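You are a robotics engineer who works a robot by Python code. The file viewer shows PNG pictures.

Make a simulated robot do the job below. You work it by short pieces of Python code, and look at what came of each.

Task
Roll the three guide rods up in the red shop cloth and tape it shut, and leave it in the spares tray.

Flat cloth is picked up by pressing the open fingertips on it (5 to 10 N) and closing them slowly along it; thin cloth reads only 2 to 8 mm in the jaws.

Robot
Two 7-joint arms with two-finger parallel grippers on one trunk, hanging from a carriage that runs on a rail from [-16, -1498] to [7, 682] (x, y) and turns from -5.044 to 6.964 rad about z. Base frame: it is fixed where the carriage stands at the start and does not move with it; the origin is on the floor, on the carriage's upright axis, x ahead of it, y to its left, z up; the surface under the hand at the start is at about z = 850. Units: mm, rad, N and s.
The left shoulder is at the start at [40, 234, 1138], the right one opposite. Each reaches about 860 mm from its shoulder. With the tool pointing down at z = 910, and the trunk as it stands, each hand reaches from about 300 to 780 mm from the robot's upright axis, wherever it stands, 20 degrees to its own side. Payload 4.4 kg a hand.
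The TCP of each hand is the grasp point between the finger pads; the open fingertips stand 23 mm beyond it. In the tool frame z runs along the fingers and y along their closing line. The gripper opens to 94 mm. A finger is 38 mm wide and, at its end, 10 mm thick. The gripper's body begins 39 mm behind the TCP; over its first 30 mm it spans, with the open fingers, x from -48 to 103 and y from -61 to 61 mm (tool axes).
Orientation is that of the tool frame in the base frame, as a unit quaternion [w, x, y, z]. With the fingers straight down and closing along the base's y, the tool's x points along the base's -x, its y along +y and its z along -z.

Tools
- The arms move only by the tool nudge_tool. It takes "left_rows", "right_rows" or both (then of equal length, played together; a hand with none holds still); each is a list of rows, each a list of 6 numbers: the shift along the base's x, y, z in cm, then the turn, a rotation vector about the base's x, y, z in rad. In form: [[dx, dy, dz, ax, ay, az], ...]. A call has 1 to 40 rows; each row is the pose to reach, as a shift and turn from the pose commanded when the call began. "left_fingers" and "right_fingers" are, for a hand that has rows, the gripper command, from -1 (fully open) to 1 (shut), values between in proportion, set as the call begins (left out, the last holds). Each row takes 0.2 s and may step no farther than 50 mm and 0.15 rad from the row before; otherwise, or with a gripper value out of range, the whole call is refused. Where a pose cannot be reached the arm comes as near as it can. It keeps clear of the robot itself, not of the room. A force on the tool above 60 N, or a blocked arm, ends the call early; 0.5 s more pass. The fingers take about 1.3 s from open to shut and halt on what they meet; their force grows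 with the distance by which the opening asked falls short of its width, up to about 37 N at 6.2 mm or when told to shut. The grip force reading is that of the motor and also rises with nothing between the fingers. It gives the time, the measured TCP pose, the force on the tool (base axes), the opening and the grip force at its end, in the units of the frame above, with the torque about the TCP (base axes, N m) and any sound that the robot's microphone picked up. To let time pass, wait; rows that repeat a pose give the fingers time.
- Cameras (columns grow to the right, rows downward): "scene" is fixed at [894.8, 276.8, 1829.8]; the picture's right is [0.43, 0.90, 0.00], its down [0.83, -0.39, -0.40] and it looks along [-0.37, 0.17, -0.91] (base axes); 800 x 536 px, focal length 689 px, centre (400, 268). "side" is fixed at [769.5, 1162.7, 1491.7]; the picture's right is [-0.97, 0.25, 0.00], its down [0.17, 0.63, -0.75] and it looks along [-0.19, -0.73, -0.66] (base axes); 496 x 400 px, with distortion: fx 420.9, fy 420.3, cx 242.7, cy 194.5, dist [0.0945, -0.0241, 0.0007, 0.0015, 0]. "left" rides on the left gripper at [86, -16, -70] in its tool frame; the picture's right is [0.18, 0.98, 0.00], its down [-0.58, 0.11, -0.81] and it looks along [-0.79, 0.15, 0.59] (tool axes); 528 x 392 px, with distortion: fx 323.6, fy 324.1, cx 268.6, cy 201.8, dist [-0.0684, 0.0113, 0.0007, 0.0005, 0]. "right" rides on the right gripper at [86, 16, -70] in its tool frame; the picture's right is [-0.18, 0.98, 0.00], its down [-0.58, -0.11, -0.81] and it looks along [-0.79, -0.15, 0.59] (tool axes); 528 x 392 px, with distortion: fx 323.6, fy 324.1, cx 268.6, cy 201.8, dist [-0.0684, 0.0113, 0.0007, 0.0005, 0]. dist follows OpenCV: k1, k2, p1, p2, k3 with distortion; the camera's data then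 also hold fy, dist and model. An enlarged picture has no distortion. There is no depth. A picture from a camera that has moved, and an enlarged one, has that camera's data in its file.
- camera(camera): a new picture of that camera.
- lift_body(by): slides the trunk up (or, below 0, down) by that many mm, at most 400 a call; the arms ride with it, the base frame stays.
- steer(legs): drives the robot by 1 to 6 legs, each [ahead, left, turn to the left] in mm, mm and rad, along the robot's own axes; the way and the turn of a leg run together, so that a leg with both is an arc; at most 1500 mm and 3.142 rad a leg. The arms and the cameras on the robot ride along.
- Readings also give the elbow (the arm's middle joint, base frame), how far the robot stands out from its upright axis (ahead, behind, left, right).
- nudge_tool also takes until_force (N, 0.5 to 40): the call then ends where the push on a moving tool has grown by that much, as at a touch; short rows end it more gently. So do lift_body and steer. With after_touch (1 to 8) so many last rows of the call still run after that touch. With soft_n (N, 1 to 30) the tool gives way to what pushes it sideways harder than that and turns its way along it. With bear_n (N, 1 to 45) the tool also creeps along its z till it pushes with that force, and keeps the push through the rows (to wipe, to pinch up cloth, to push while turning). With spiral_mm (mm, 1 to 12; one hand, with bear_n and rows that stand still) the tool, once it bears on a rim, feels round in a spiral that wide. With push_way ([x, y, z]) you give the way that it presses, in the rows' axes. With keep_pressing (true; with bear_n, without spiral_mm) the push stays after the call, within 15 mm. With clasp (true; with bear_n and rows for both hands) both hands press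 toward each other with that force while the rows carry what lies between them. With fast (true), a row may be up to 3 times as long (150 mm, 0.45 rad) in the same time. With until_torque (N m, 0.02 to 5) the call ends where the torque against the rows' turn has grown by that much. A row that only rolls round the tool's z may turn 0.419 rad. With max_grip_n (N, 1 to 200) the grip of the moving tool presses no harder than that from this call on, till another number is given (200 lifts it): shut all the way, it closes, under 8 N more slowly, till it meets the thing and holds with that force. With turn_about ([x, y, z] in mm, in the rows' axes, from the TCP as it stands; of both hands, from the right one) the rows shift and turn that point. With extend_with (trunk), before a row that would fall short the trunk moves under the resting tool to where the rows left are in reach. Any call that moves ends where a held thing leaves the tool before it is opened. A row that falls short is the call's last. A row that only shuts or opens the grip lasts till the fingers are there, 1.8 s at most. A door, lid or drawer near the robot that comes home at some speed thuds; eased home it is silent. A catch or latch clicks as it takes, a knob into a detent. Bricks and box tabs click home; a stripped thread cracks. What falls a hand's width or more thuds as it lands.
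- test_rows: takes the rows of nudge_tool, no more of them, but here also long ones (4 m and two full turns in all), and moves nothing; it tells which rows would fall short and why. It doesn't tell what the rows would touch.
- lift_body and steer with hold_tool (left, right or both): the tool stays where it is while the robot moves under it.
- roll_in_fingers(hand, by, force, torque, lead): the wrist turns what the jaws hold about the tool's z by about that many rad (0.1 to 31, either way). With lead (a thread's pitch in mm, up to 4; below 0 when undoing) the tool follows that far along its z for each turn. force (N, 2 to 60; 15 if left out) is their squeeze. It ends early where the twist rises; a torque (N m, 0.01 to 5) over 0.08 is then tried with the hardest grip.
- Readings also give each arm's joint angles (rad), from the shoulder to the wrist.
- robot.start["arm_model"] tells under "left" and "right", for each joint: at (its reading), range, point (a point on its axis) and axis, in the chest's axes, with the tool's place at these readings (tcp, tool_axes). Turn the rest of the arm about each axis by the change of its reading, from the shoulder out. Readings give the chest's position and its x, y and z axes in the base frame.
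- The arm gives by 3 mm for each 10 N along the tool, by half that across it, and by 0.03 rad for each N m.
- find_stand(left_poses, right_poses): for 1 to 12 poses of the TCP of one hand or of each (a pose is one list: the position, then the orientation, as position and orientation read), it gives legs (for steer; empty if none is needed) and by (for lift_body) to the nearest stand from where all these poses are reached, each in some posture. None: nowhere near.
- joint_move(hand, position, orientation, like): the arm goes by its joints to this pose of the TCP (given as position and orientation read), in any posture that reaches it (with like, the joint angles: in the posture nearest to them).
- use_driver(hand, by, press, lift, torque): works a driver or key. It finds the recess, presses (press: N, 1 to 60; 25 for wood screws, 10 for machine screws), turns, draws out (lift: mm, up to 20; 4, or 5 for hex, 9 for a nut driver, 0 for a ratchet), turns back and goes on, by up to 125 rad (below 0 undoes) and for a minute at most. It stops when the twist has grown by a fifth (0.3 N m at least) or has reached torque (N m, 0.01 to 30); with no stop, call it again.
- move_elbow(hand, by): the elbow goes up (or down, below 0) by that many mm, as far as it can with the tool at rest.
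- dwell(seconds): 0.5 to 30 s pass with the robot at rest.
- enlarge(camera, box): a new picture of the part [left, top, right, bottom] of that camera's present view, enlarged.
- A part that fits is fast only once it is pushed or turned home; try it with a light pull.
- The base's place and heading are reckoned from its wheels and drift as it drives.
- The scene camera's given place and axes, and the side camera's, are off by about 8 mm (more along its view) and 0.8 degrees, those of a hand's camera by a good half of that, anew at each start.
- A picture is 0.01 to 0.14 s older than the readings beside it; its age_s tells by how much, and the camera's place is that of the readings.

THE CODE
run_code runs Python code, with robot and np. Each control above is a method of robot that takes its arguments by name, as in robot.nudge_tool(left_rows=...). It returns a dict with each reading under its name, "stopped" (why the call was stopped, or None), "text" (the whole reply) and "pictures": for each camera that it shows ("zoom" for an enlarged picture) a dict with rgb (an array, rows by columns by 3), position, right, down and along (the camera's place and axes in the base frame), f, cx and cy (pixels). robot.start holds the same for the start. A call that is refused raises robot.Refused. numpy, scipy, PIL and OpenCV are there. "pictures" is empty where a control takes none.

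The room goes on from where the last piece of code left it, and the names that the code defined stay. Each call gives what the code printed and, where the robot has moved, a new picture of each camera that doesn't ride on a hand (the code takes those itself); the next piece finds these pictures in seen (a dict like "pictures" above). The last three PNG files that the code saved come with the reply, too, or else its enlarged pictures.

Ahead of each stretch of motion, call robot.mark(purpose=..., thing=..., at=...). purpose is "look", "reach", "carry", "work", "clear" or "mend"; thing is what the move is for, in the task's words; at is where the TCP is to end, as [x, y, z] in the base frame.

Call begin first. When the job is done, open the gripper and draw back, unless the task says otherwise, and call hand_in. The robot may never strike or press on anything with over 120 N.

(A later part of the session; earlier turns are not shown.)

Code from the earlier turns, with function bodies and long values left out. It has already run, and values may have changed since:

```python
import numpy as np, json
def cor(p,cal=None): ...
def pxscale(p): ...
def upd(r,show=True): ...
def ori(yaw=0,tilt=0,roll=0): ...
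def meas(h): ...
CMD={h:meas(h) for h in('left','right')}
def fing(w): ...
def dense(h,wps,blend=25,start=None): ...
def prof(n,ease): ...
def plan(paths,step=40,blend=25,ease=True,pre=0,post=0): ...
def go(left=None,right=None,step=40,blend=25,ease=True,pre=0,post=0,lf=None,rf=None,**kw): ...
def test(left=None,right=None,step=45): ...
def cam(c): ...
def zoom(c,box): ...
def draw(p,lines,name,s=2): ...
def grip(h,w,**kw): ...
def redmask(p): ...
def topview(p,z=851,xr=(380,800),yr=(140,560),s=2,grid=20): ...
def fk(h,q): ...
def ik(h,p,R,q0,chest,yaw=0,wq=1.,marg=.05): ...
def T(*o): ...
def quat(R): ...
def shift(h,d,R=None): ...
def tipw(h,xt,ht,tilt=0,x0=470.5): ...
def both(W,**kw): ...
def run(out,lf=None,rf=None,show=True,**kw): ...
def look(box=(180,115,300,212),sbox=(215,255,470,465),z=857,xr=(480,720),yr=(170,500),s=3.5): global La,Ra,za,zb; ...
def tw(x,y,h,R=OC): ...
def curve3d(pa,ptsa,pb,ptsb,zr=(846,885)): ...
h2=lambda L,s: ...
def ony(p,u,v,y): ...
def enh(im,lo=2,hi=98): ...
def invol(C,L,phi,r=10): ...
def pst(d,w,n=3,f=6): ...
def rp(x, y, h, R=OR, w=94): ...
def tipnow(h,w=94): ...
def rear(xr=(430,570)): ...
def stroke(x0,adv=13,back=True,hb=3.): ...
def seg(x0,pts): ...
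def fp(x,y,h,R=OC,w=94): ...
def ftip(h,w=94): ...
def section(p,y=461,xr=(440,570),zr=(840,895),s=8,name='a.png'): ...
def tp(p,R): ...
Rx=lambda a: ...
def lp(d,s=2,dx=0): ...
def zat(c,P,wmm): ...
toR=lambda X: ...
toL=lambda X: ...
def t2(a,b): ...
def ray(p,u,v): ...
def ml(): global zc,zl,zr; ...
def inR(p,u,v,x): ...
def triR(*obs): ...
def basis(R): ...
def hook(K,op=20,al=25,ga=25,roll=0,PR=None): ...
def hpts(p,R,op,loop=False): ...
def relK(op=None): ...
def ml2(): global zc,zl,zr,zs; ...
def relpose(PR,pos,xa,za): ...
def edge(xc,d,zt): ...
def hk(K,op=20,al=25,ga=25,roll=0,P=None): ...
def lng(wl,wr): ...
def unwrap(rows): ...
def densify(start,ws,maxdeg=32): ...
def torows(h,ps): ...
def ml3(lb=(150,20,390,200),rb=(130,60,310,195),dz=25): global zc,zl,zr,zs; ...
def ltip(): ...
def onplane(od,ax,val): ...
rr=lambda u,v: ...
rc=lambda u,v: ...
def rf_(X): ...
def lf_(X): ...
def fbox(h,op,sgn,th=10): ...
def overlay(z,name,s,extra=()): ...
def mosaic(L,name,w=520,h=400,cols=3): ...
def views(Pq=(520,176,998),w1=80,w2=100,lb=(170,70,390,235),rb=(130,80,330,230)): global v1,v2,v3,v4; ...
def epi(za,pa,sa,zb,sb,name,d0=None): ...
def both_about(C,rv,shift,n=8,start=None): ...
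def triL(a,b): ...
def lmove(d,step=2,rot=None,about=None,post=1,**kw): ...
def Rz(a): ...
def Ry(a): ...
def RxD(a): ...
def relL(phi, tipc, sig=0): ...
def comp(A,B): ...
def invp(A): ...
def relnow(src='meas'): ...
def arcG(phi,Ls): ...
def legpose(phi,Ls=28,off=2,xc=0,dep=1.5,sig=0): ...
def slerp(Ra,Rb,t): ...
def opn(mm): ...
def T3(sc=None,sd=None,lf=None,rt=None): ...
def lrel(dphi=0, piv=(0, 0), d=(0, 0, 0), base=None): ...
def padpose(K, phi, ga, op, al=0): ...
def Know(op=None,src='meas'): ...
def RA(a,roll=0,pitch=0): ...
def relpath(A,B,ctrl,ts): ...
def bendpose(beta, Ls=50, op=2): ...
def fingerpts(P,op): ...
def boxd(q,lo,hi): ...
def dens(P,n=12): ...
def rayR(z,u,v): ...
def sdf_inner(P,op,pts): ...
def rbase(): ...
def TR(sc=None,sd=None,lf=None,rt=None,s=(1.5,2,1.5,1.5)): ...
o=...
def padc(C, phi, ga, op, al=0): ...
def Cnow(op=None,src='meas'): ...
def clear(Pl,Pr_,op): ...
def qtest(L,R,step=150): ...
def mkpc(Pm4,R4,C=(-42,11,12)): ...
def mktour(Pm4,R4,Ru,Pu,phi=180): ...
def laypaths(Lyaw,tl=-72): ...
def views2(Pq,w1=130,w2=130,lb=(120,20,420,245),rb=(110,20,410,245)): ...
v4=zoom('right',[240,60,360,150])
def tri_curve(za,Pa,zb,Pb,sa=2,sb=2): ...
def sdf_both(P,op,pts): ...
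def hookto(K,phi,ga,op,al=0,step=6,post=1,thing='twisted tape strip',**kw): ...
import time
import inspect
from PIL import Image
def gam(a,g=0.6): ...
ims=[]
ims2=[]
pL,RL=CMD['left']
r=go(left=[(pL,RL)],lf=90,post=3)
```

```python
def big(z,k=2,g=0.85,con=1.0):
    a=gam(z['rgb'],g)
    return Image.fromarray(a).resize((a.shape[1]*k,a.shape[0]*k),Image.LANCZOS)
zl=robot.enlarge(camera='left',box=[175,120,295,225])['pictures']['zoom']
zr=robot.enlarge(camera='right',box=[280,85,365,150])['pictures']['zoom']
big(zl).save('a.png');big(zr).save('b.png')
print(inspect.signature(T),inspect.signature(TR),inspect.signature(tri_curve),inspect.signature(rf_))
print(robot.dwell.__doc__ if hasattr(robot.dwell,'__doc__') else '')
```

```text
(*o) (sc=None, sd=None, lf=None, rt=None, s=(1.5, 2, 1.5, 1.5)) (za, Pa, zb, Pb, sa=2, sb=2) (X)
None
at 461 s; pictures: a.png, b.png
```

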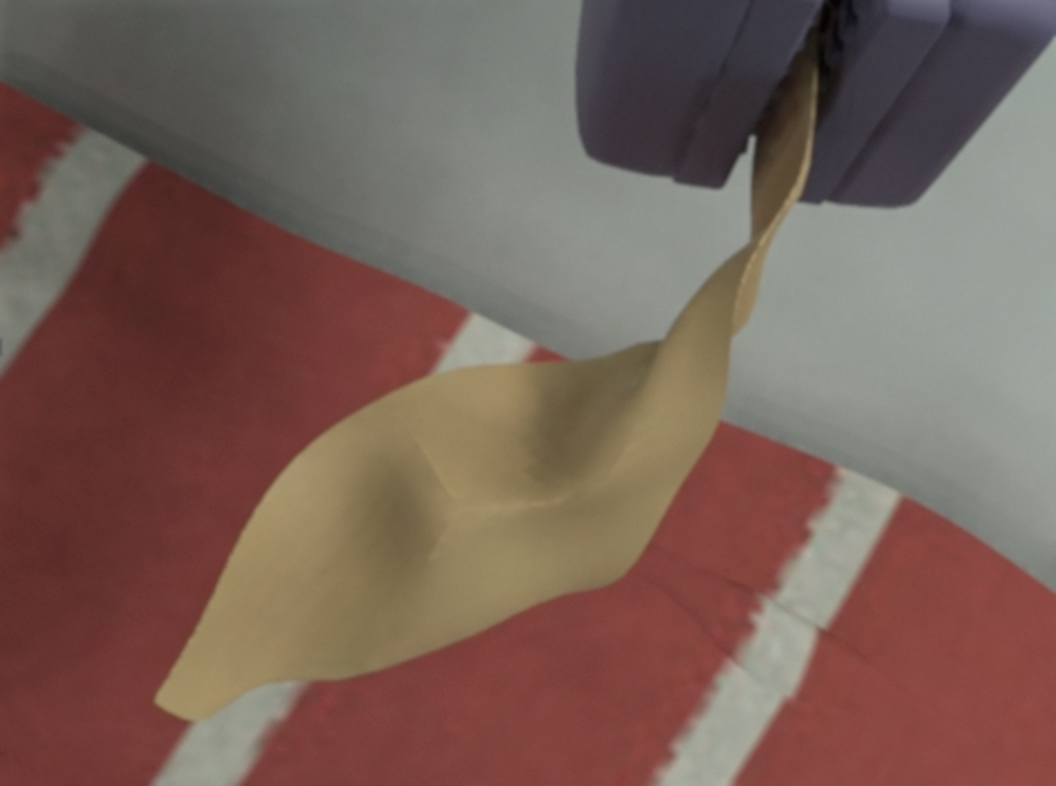

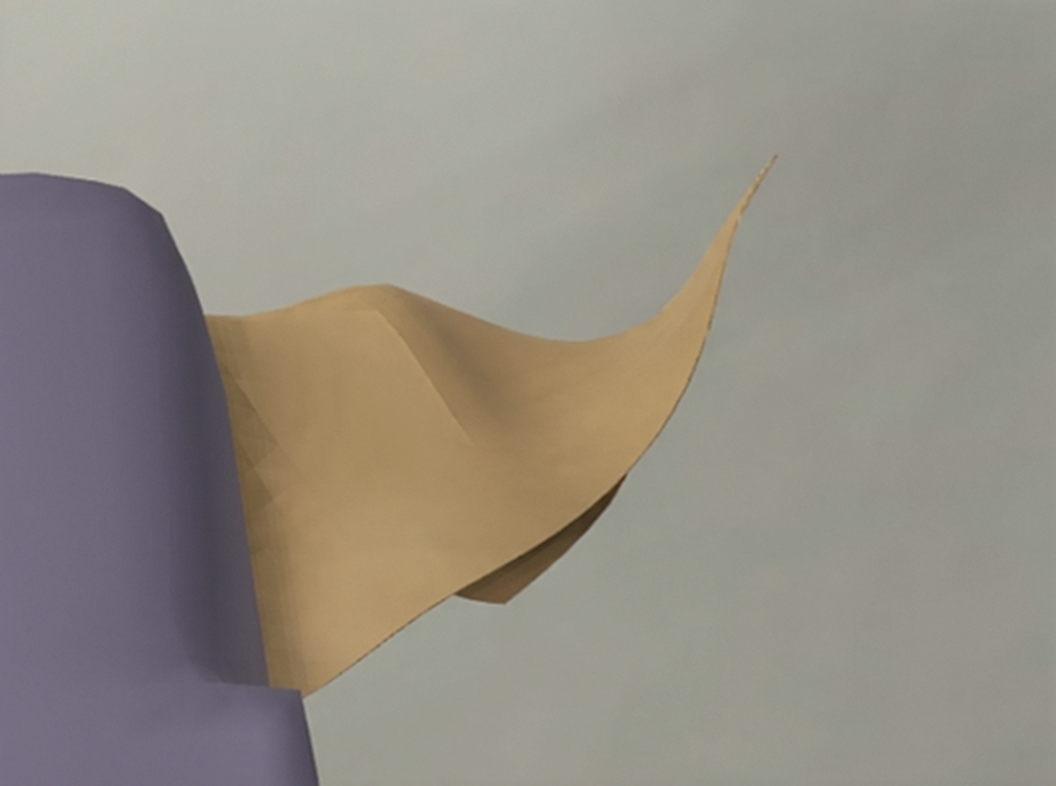

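```python
La=[(660,340),(560,362),(450,370),(350,415),(280,480),(220,590),(157,700)]
Lb=[(305,695),(455,595),(625,475),(695,365),(735,225),(775,155)]
Ua=[(725,400),(680,490),(620,580),(540,603),(440,650),(330,680),(260,690),(200,720)]
Ub=[(210,315),(245,318),(330,293),(385,285),(480,322),(580,340),(650,322),(700,265),(745,200),(775,155)]
o=tri_curve(zl,La,zr,Lb); print(o if o is not None else '')
o=tri_curve(zl,Ua,zr,Ub); print(o if o is not None else '')
for p in [(157,700),(200,720)]:
    print(T((zl,p[0]/2,p[1]/2),(zr,775/2,155/2)))
for p in [(330,680),(440,650),(540,603),(620,580),(680,490)]:
    print(p,T((zl,p[0]/2,p[1]/2),(zr,505/2,603/2)))
```

```text
Traceback (most recent call last):
  File "code245", line 5, in <module>
    o=tri_curve(zl,La,zr,Lb); print(o if o is not None else '')
  File "code232", line 2, in tri_curve
    ca,cb=cor(za),cor(zb); Bd=dens(Pb,20); rb=[ray(cb,u/sb,v/sb) for u,v in Bd]; out=[]
          ~~~^^^^
  File "code6", line 12, in cor
    c=(cal or CAL)[which(p)]
                   ~~~~~^^^
  File "code6", line 8, in which
    return p['cam']
           ~^^^^^^^
KeyError: 'cam'
at 461 s; pictures: none, as the robot has not moved
```

```python
zl['cam']='left';zr['cam']='right'
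o=tri_curve(zl,La,zr,Lb); print(o if o is not None else '')
o=tri_curve(zl,Ua,zr,Ub); print(o if o is not None else '')
for p in [(157,700),(200,720)]:
    print(T((zl,p[0]/2,p[1]/2),(zr,775/2,155/2)))
for p in [(330,680),(440,650),(540,603),(620,580),(680,490)]:
    print(p,T((zl,p[0]/2,p[1]/2),(zr,505/2,603/2)))
print(rf_(np.array([485,305,975.])))
```

```text
[([473.0, 304.9, 973.5], np.float64(7.4)), ([476.5, 300.0, 971.2], np.float64(1.6)), ([480.1, 294.2, 973.0], np.float64(0.1)), ([485.3, 290.0, 973.6], np.float64(0.1)), ([490.6, 287.9, 973.9], np.float64(0.1)), ([498.0, 287.4, 973.6], np.float64(0.0)), ([505.4, 286.9, 973.8], np.float64(0.0))]
[([477.1, 309.2, 986.7], np.float64(8.7)), ([482.2, 309.3, 982.9], np.float64(7.0)), ([488.0, 308.5, 978.8], np.float64(4.3)), ([491.1, 304.8, 977.1], np.float64(0.0)), ([495.9, 300.7, 974.9], np.float64(0.0)), ([500.2, 295.4, 970.1], np.float64(0.0)), ([502.5, 291.7, 968.7], np.float64(0.0)), ([505.6, 289.3, 969.8], np.float64(0.0))]
(array([505.4, 286.7, 974.6]), [0.3, 0.3])
(array([505.8, 288.1, 974.1]), [1.6, 1.6])
(330, 680) (array([499.8, 295.9, 956.7]), [1.0, 1.0])
(440, 650) (array([496. , 298.4, 959.2]), [2.4, 2.4])
(540, 603) (array([491.3, 300.1, 963. ]), [5.3, 5.3])
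(620, 580) (array([488.4, 301.8, 965.5]), [7.6, 7.6])
(680, 490) (array([482.3, 301.4, 970.7]), [8.8, 8.8])
[-10.9  -9.4  47.3]
at 461 s; pictures: none, as the robot has not moved
```

```python
r=hookto((-7,1.5,44),180,60,12,lf=12,post=3)
r=hookto((-20,1.5,46),180,60,12,step=3,post=1)
print(Know())
views(np.array([485,305,970.]),120,90,lb=(150,60,390,260),rb=(200,60,390,200))
```

```text
t 463.5 stopped: None
   left [487.8, 313.4, 1005.8] cmd [ 488.6  311.8 1007.2] F [0.0, 0.7, 0.2] T [0.03, 0.04, -0.02] open 61.7 g 0.1
K [-8.2 28.6 43.3] [0.07, -0.03, 0.0] [-0.01, 0.02, 0.19]
t 466.1 stopped: None
   left [491.2, 313.5, 992.9] cmd [491.2 312.6 994.3] F [0.5, -0.3, 0.4] T [-0.03, 0.02, -0.02] open 22.5 g 0.1
K [-21.3   8.1  46.2] None None
[-21.3   8.1  46.2]
at 466 s; pictures: scene, side, a.png, b.png, c.png
```

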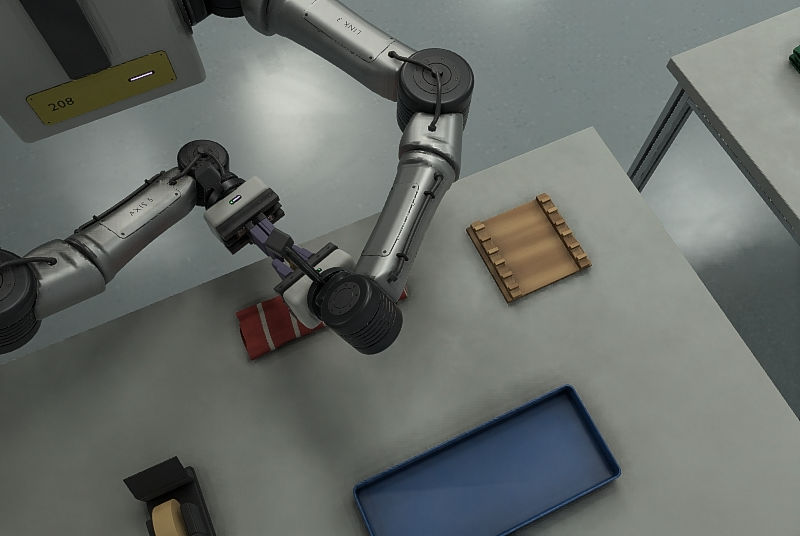

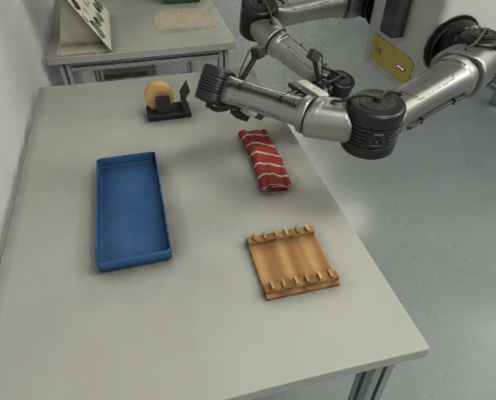

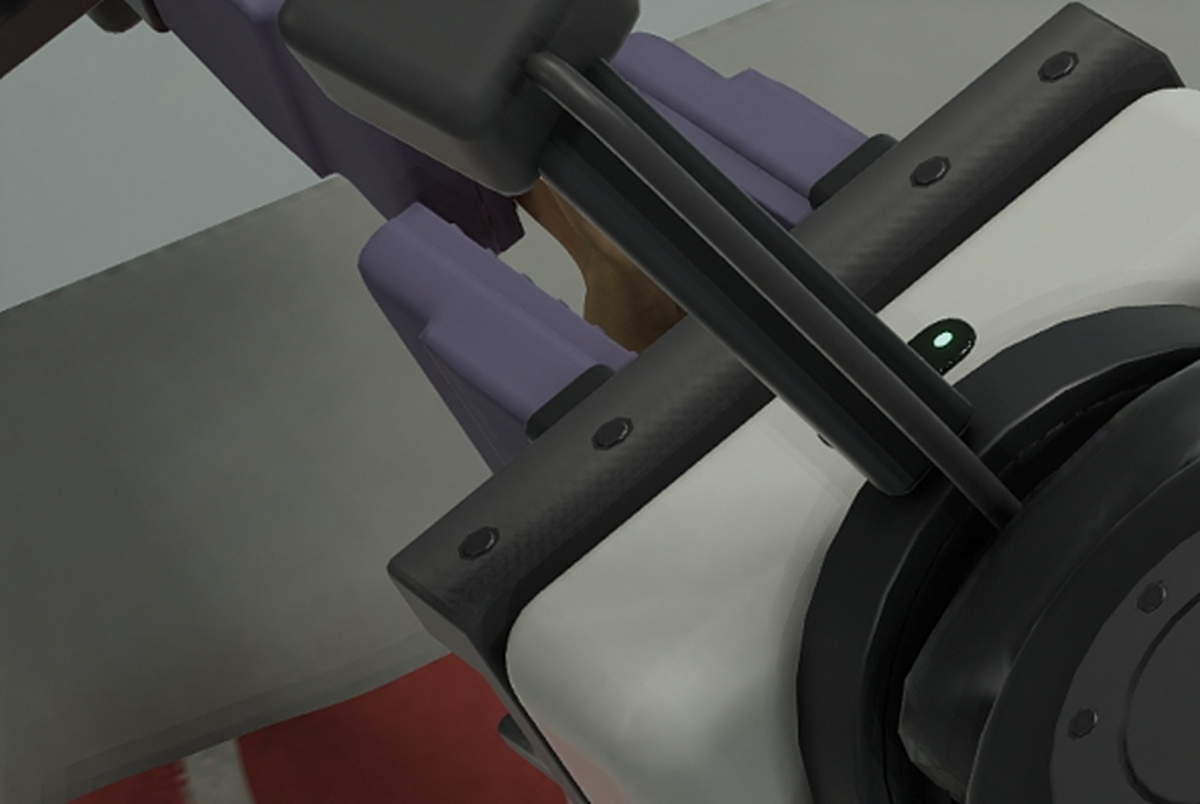

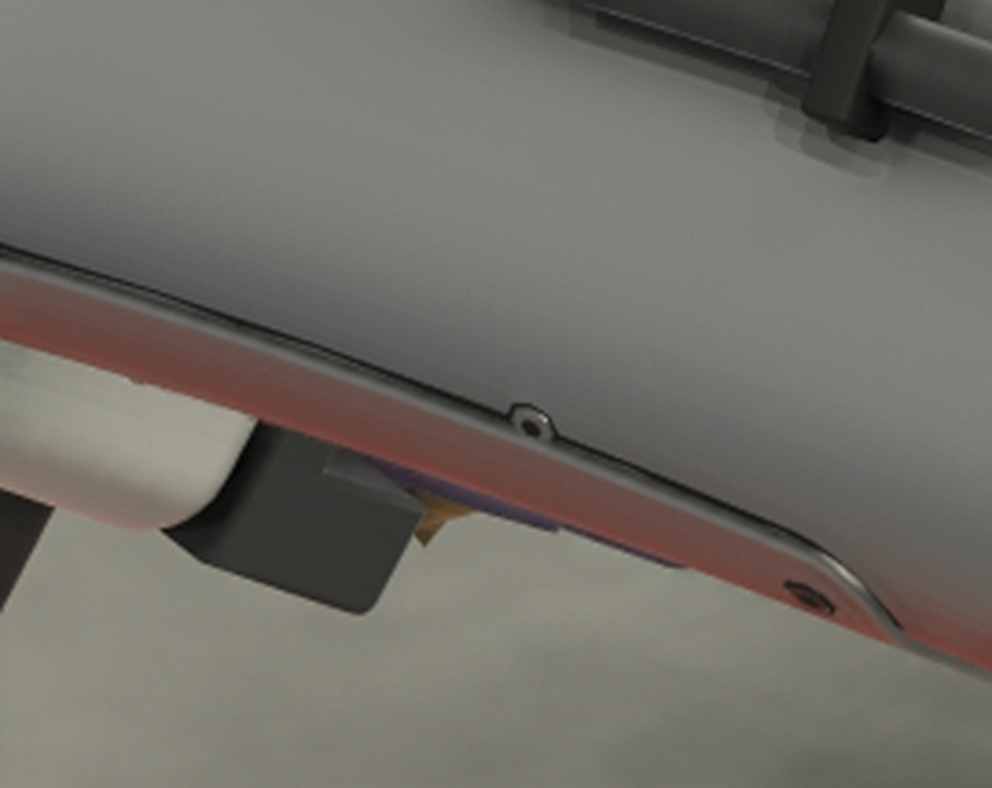

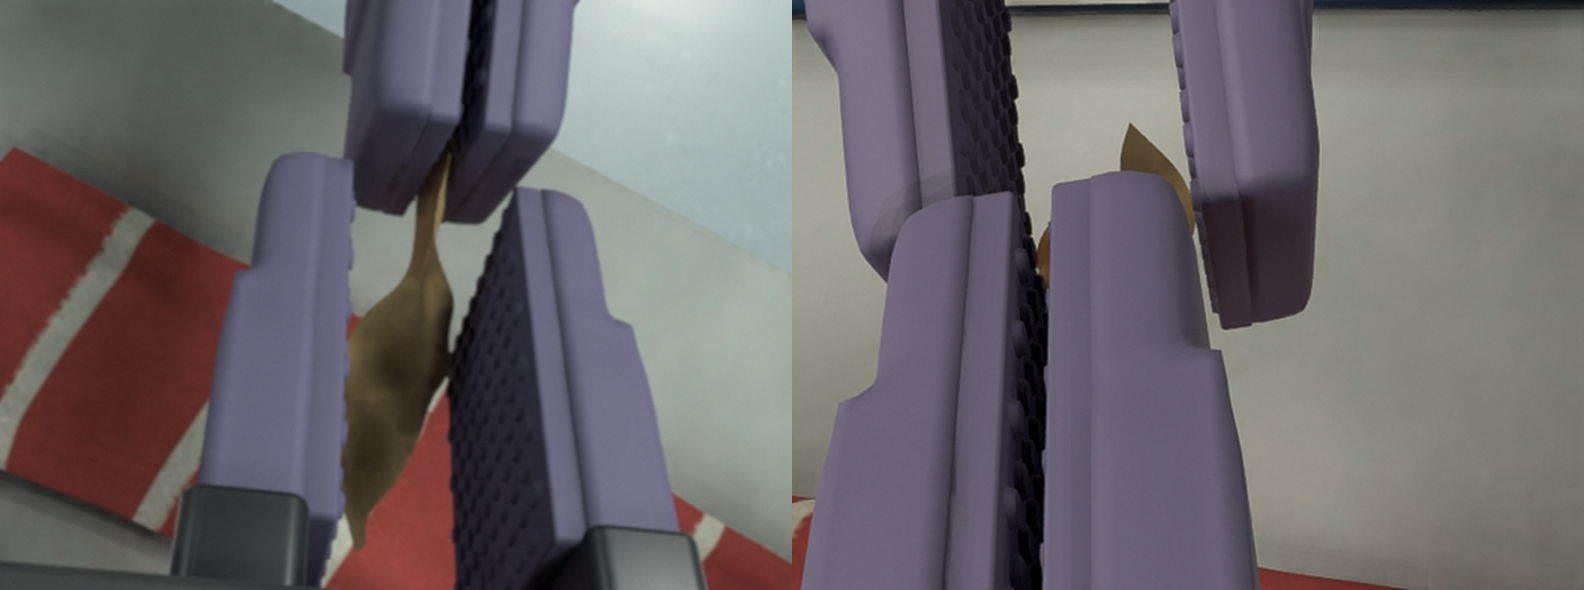

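```python
r=robot.dwell(seconds=0.5);upd(r) if callable(upd) else None
print(r['left_opening'],r['left_gripper_force'],r['clock'] if 'clock' in r else '')
views(np.array([485,305,970.]),120,90,lb=(150,60,390,260),rb=(200,60,390,200))
```

```text
t 466.9 stopped None
  left [491.1, 313.5, 993.0] [-0.471, -0.138, 0.868, -0.074] F [0.3, -0.6, 0.7] T [0.01, 0.02, 0.01] open 11.4 g 1.6
  right [436.6, 299.6, 983.4] [-0.109, 0.681, 0.104, 0.717] F [1.0, -0.2, -0.4] T [-0.01, 0.0, -0.01] open 1.7 g 8.0
11.4 1.6 466.9
at 467 s; pictures: scene, side, a.png, b.png, c.png
```

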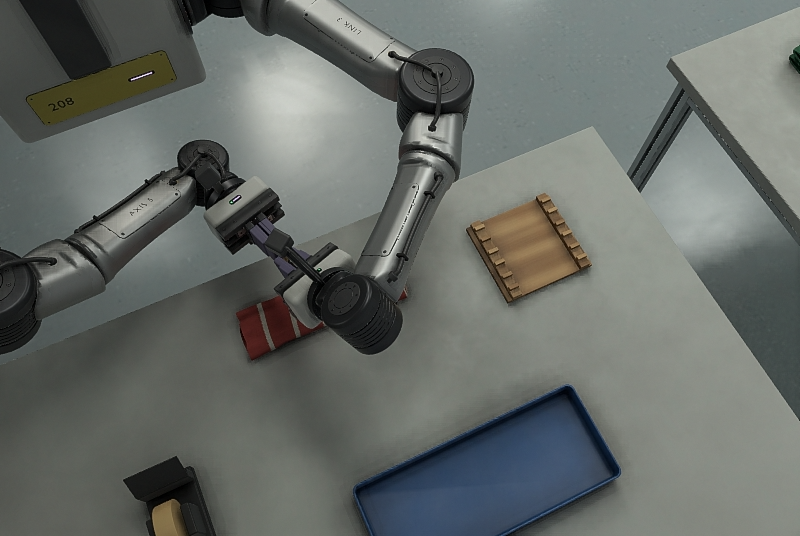

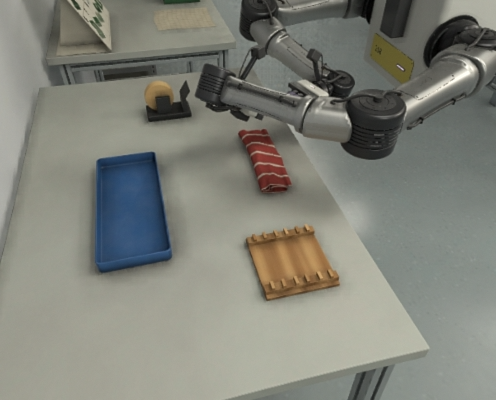

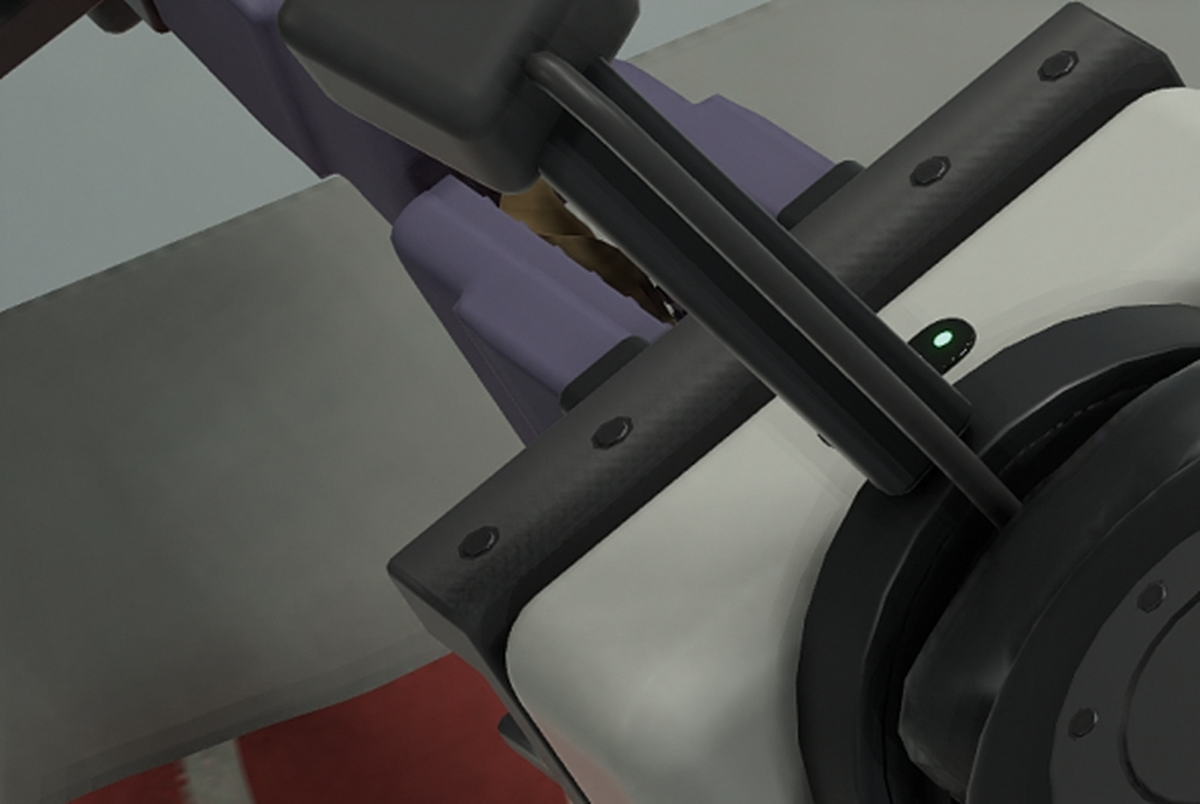

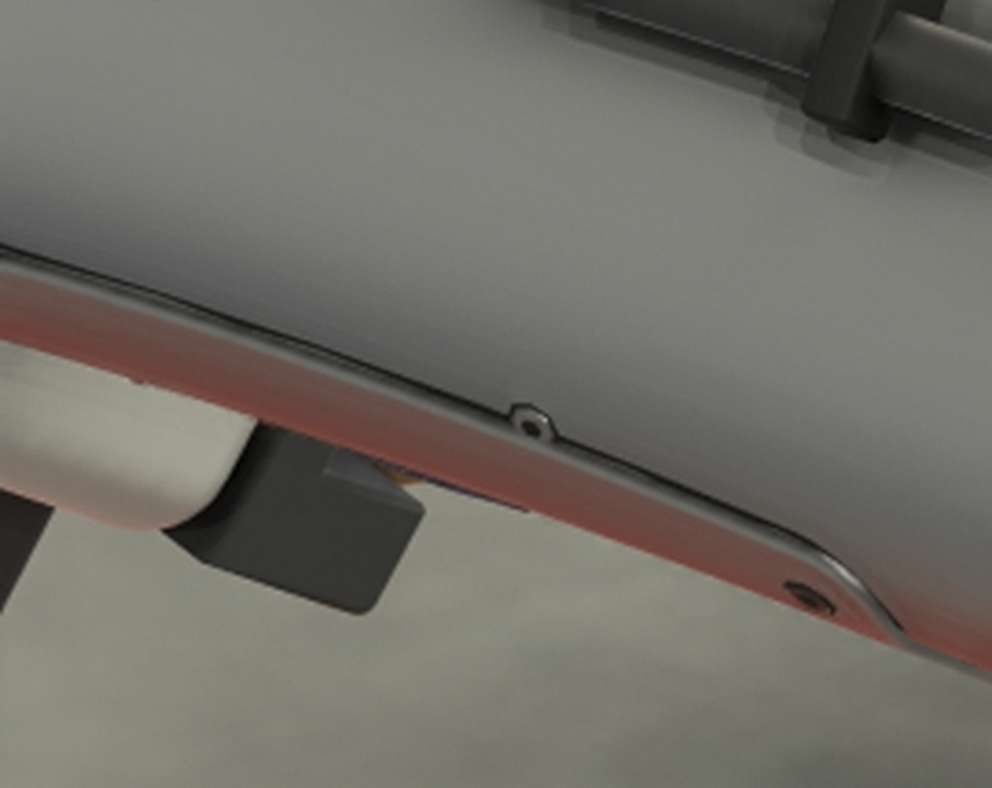

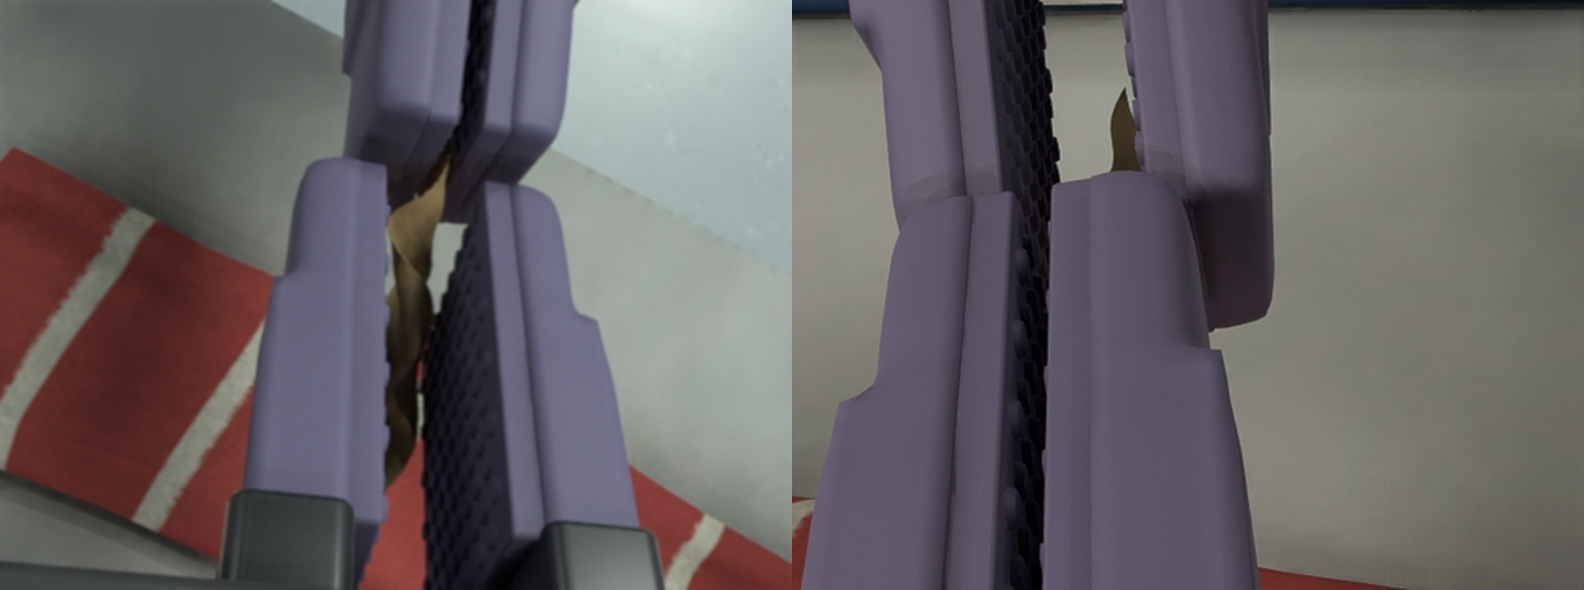

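```python
zl=robot.enlarge(camera='left',box=[215,95,335,250])['pictures']['zoom'];zl['cam']='left'
zr=robot.enlarge(camera='right',box=[245,70,315,120])['pictures']['zoom'];zr['cam']='right'
big(zl,2,0.55).save('a.png');big(zr,2,0.7).save('b.png')
zs=zat('scene',np.array([478,308,985.]),60);big(zs,1,0.6).save('c.png')
c=cor(v4); rr=ray(c,(1125-792)/1.5,90/1.5); print(rr)
```

```text
(array([ 374.82492102,  263.17987081, 1063.15654386]), array([ 0.80836994,  0.32493584, -0.4908714 ]))
at 467 s; pictures: a.png, b.png, c.png
```

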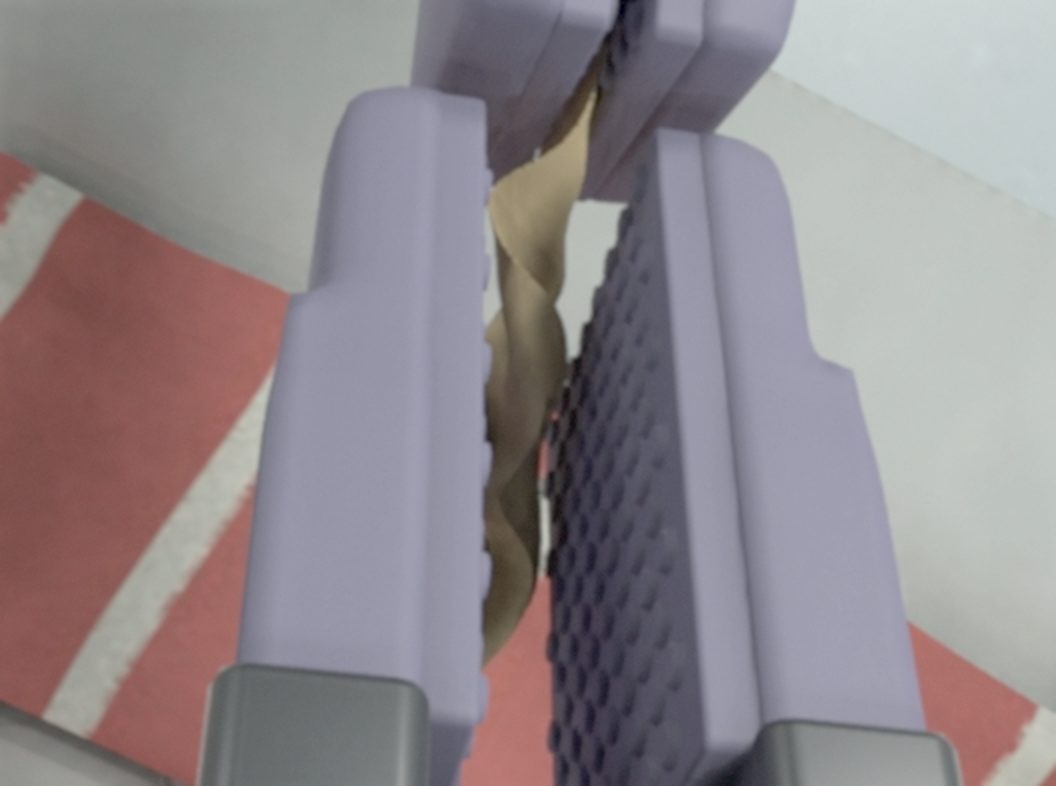

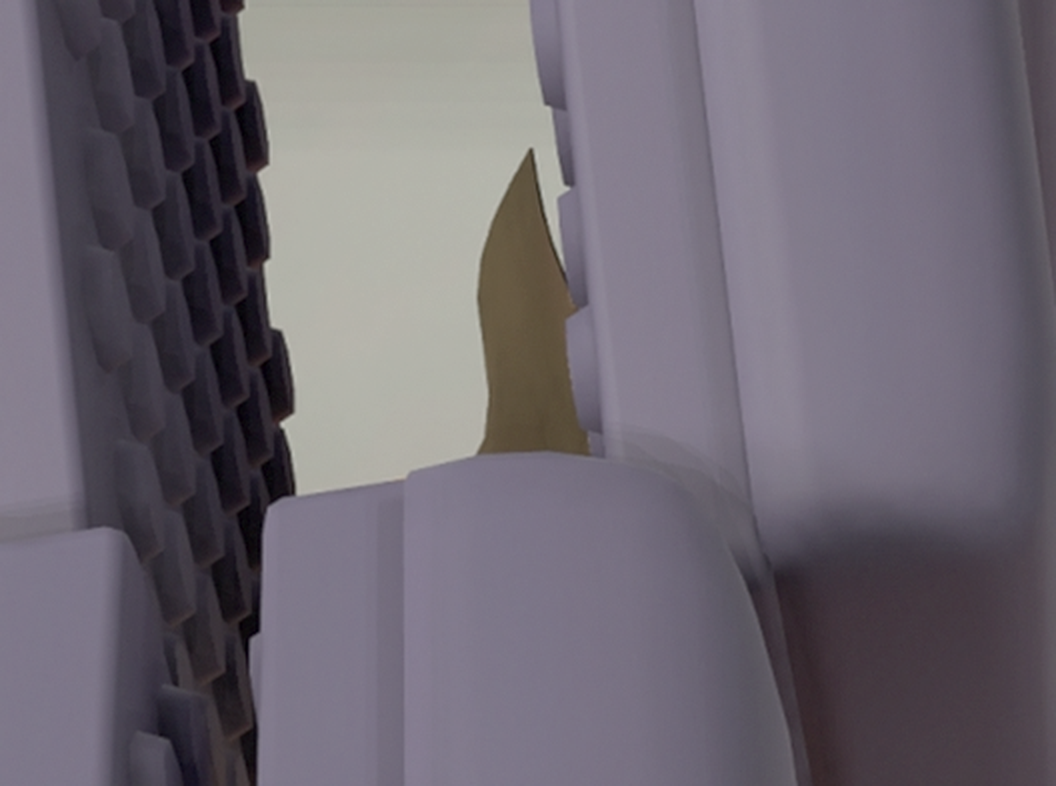

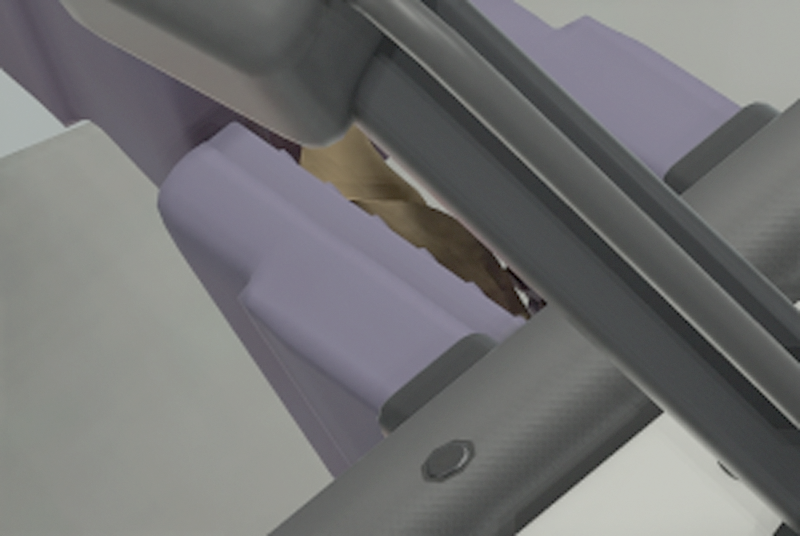

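```python
pL,RL=CMD['left']
robot.mark(purpose='mend',thing='twisted tape strip',at=[float(v) for v in pL])
r=go(left=[(pL,RL)],lf=70,post=4)
views(np.array([485,305,975.]),120,80,lb=(170,90,350,250),rb=(230,60,390,180))
```

```text
t 468.9 stopped: None
   left [491.2, 313.6, 993.0] cmd [491.2 312.6 994.3] F [0.6, -0.6, -0.3] T [0.01, 0.0, 0.01] open 69.8 g 0.1
at 469 s; pictures: scene, side, a.png, b.png, c.png
```

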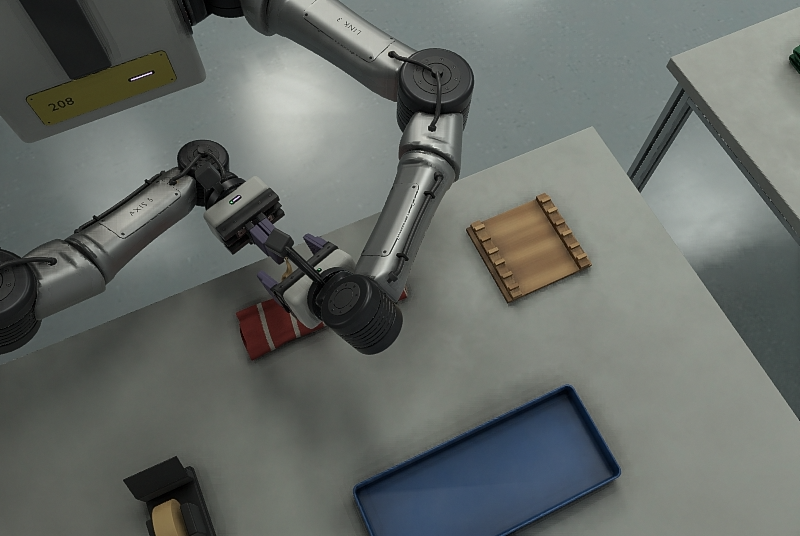

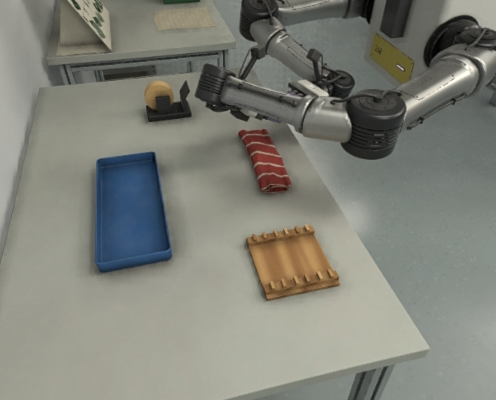

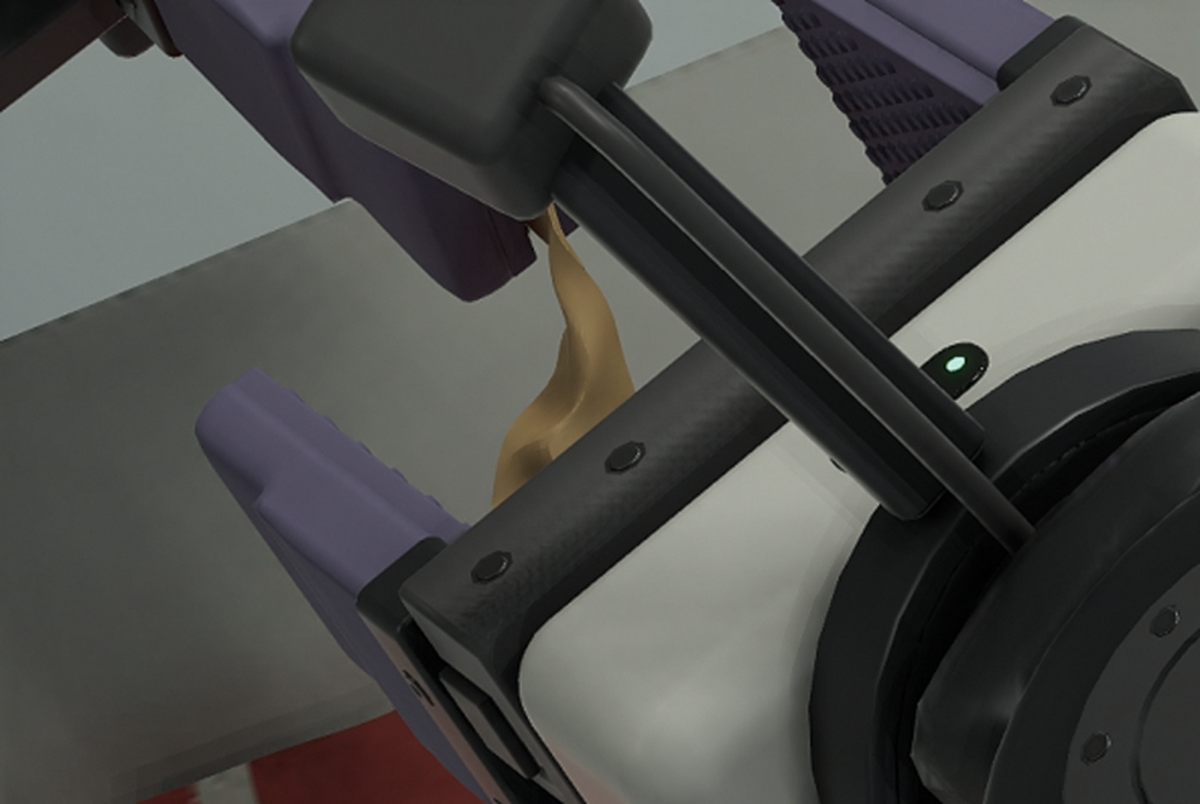

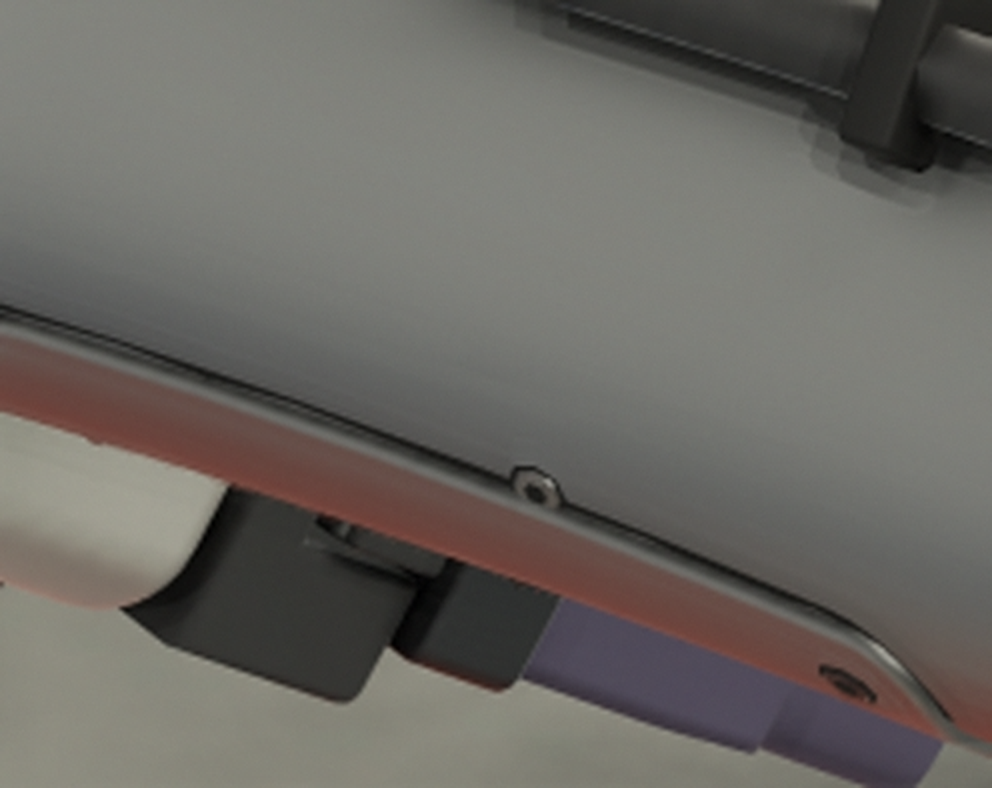

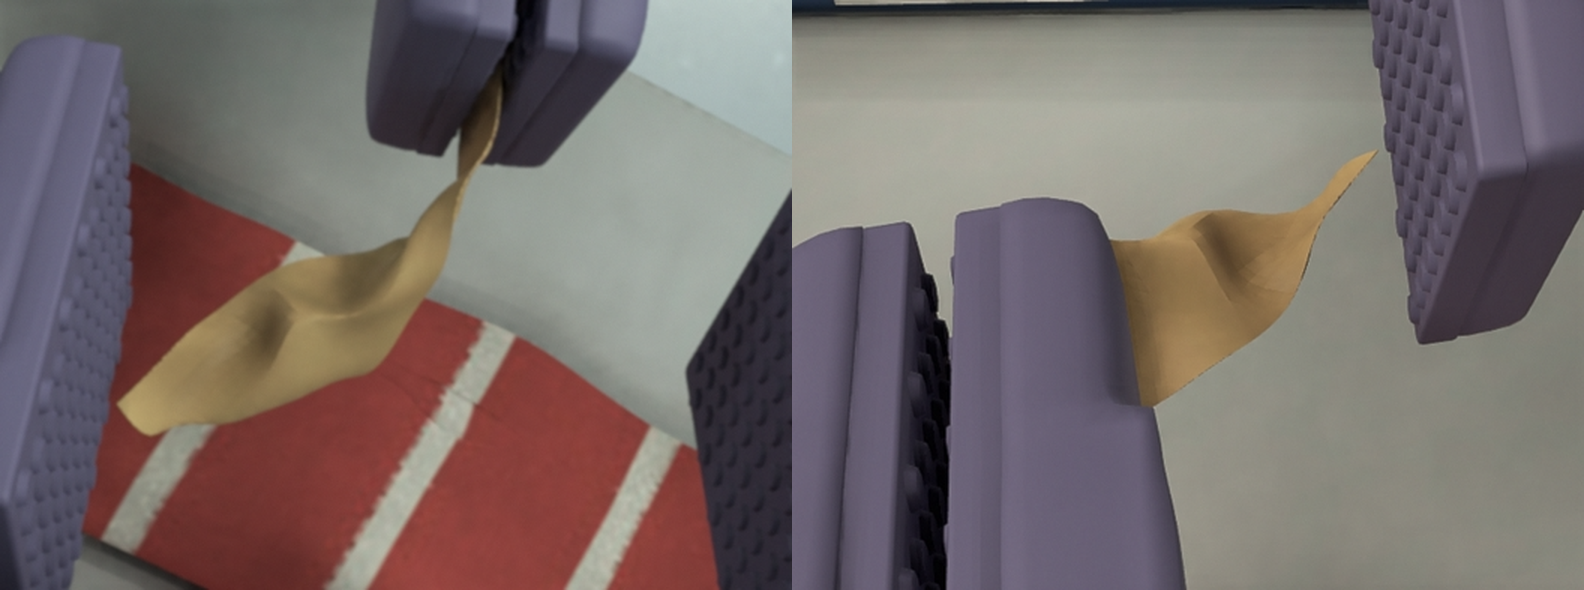

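```python
zl=robot.enlarge(camera='left',box=[170,110,300,215])['pictures']['zoom'];zl['cam']='left'
zr=robot.enlarge(camera='right',box=[280,75,370,150])['pictures']['zoom'];zr['cam']='right'
zs=zat('scene',np.array([485,300,975.]),70)
big(zl).save('a.png');big(zr).save('b.png');big(zs,1).save('c.png')
```

```text
at 469 s; pictures: a.png, b.png, c.png
```

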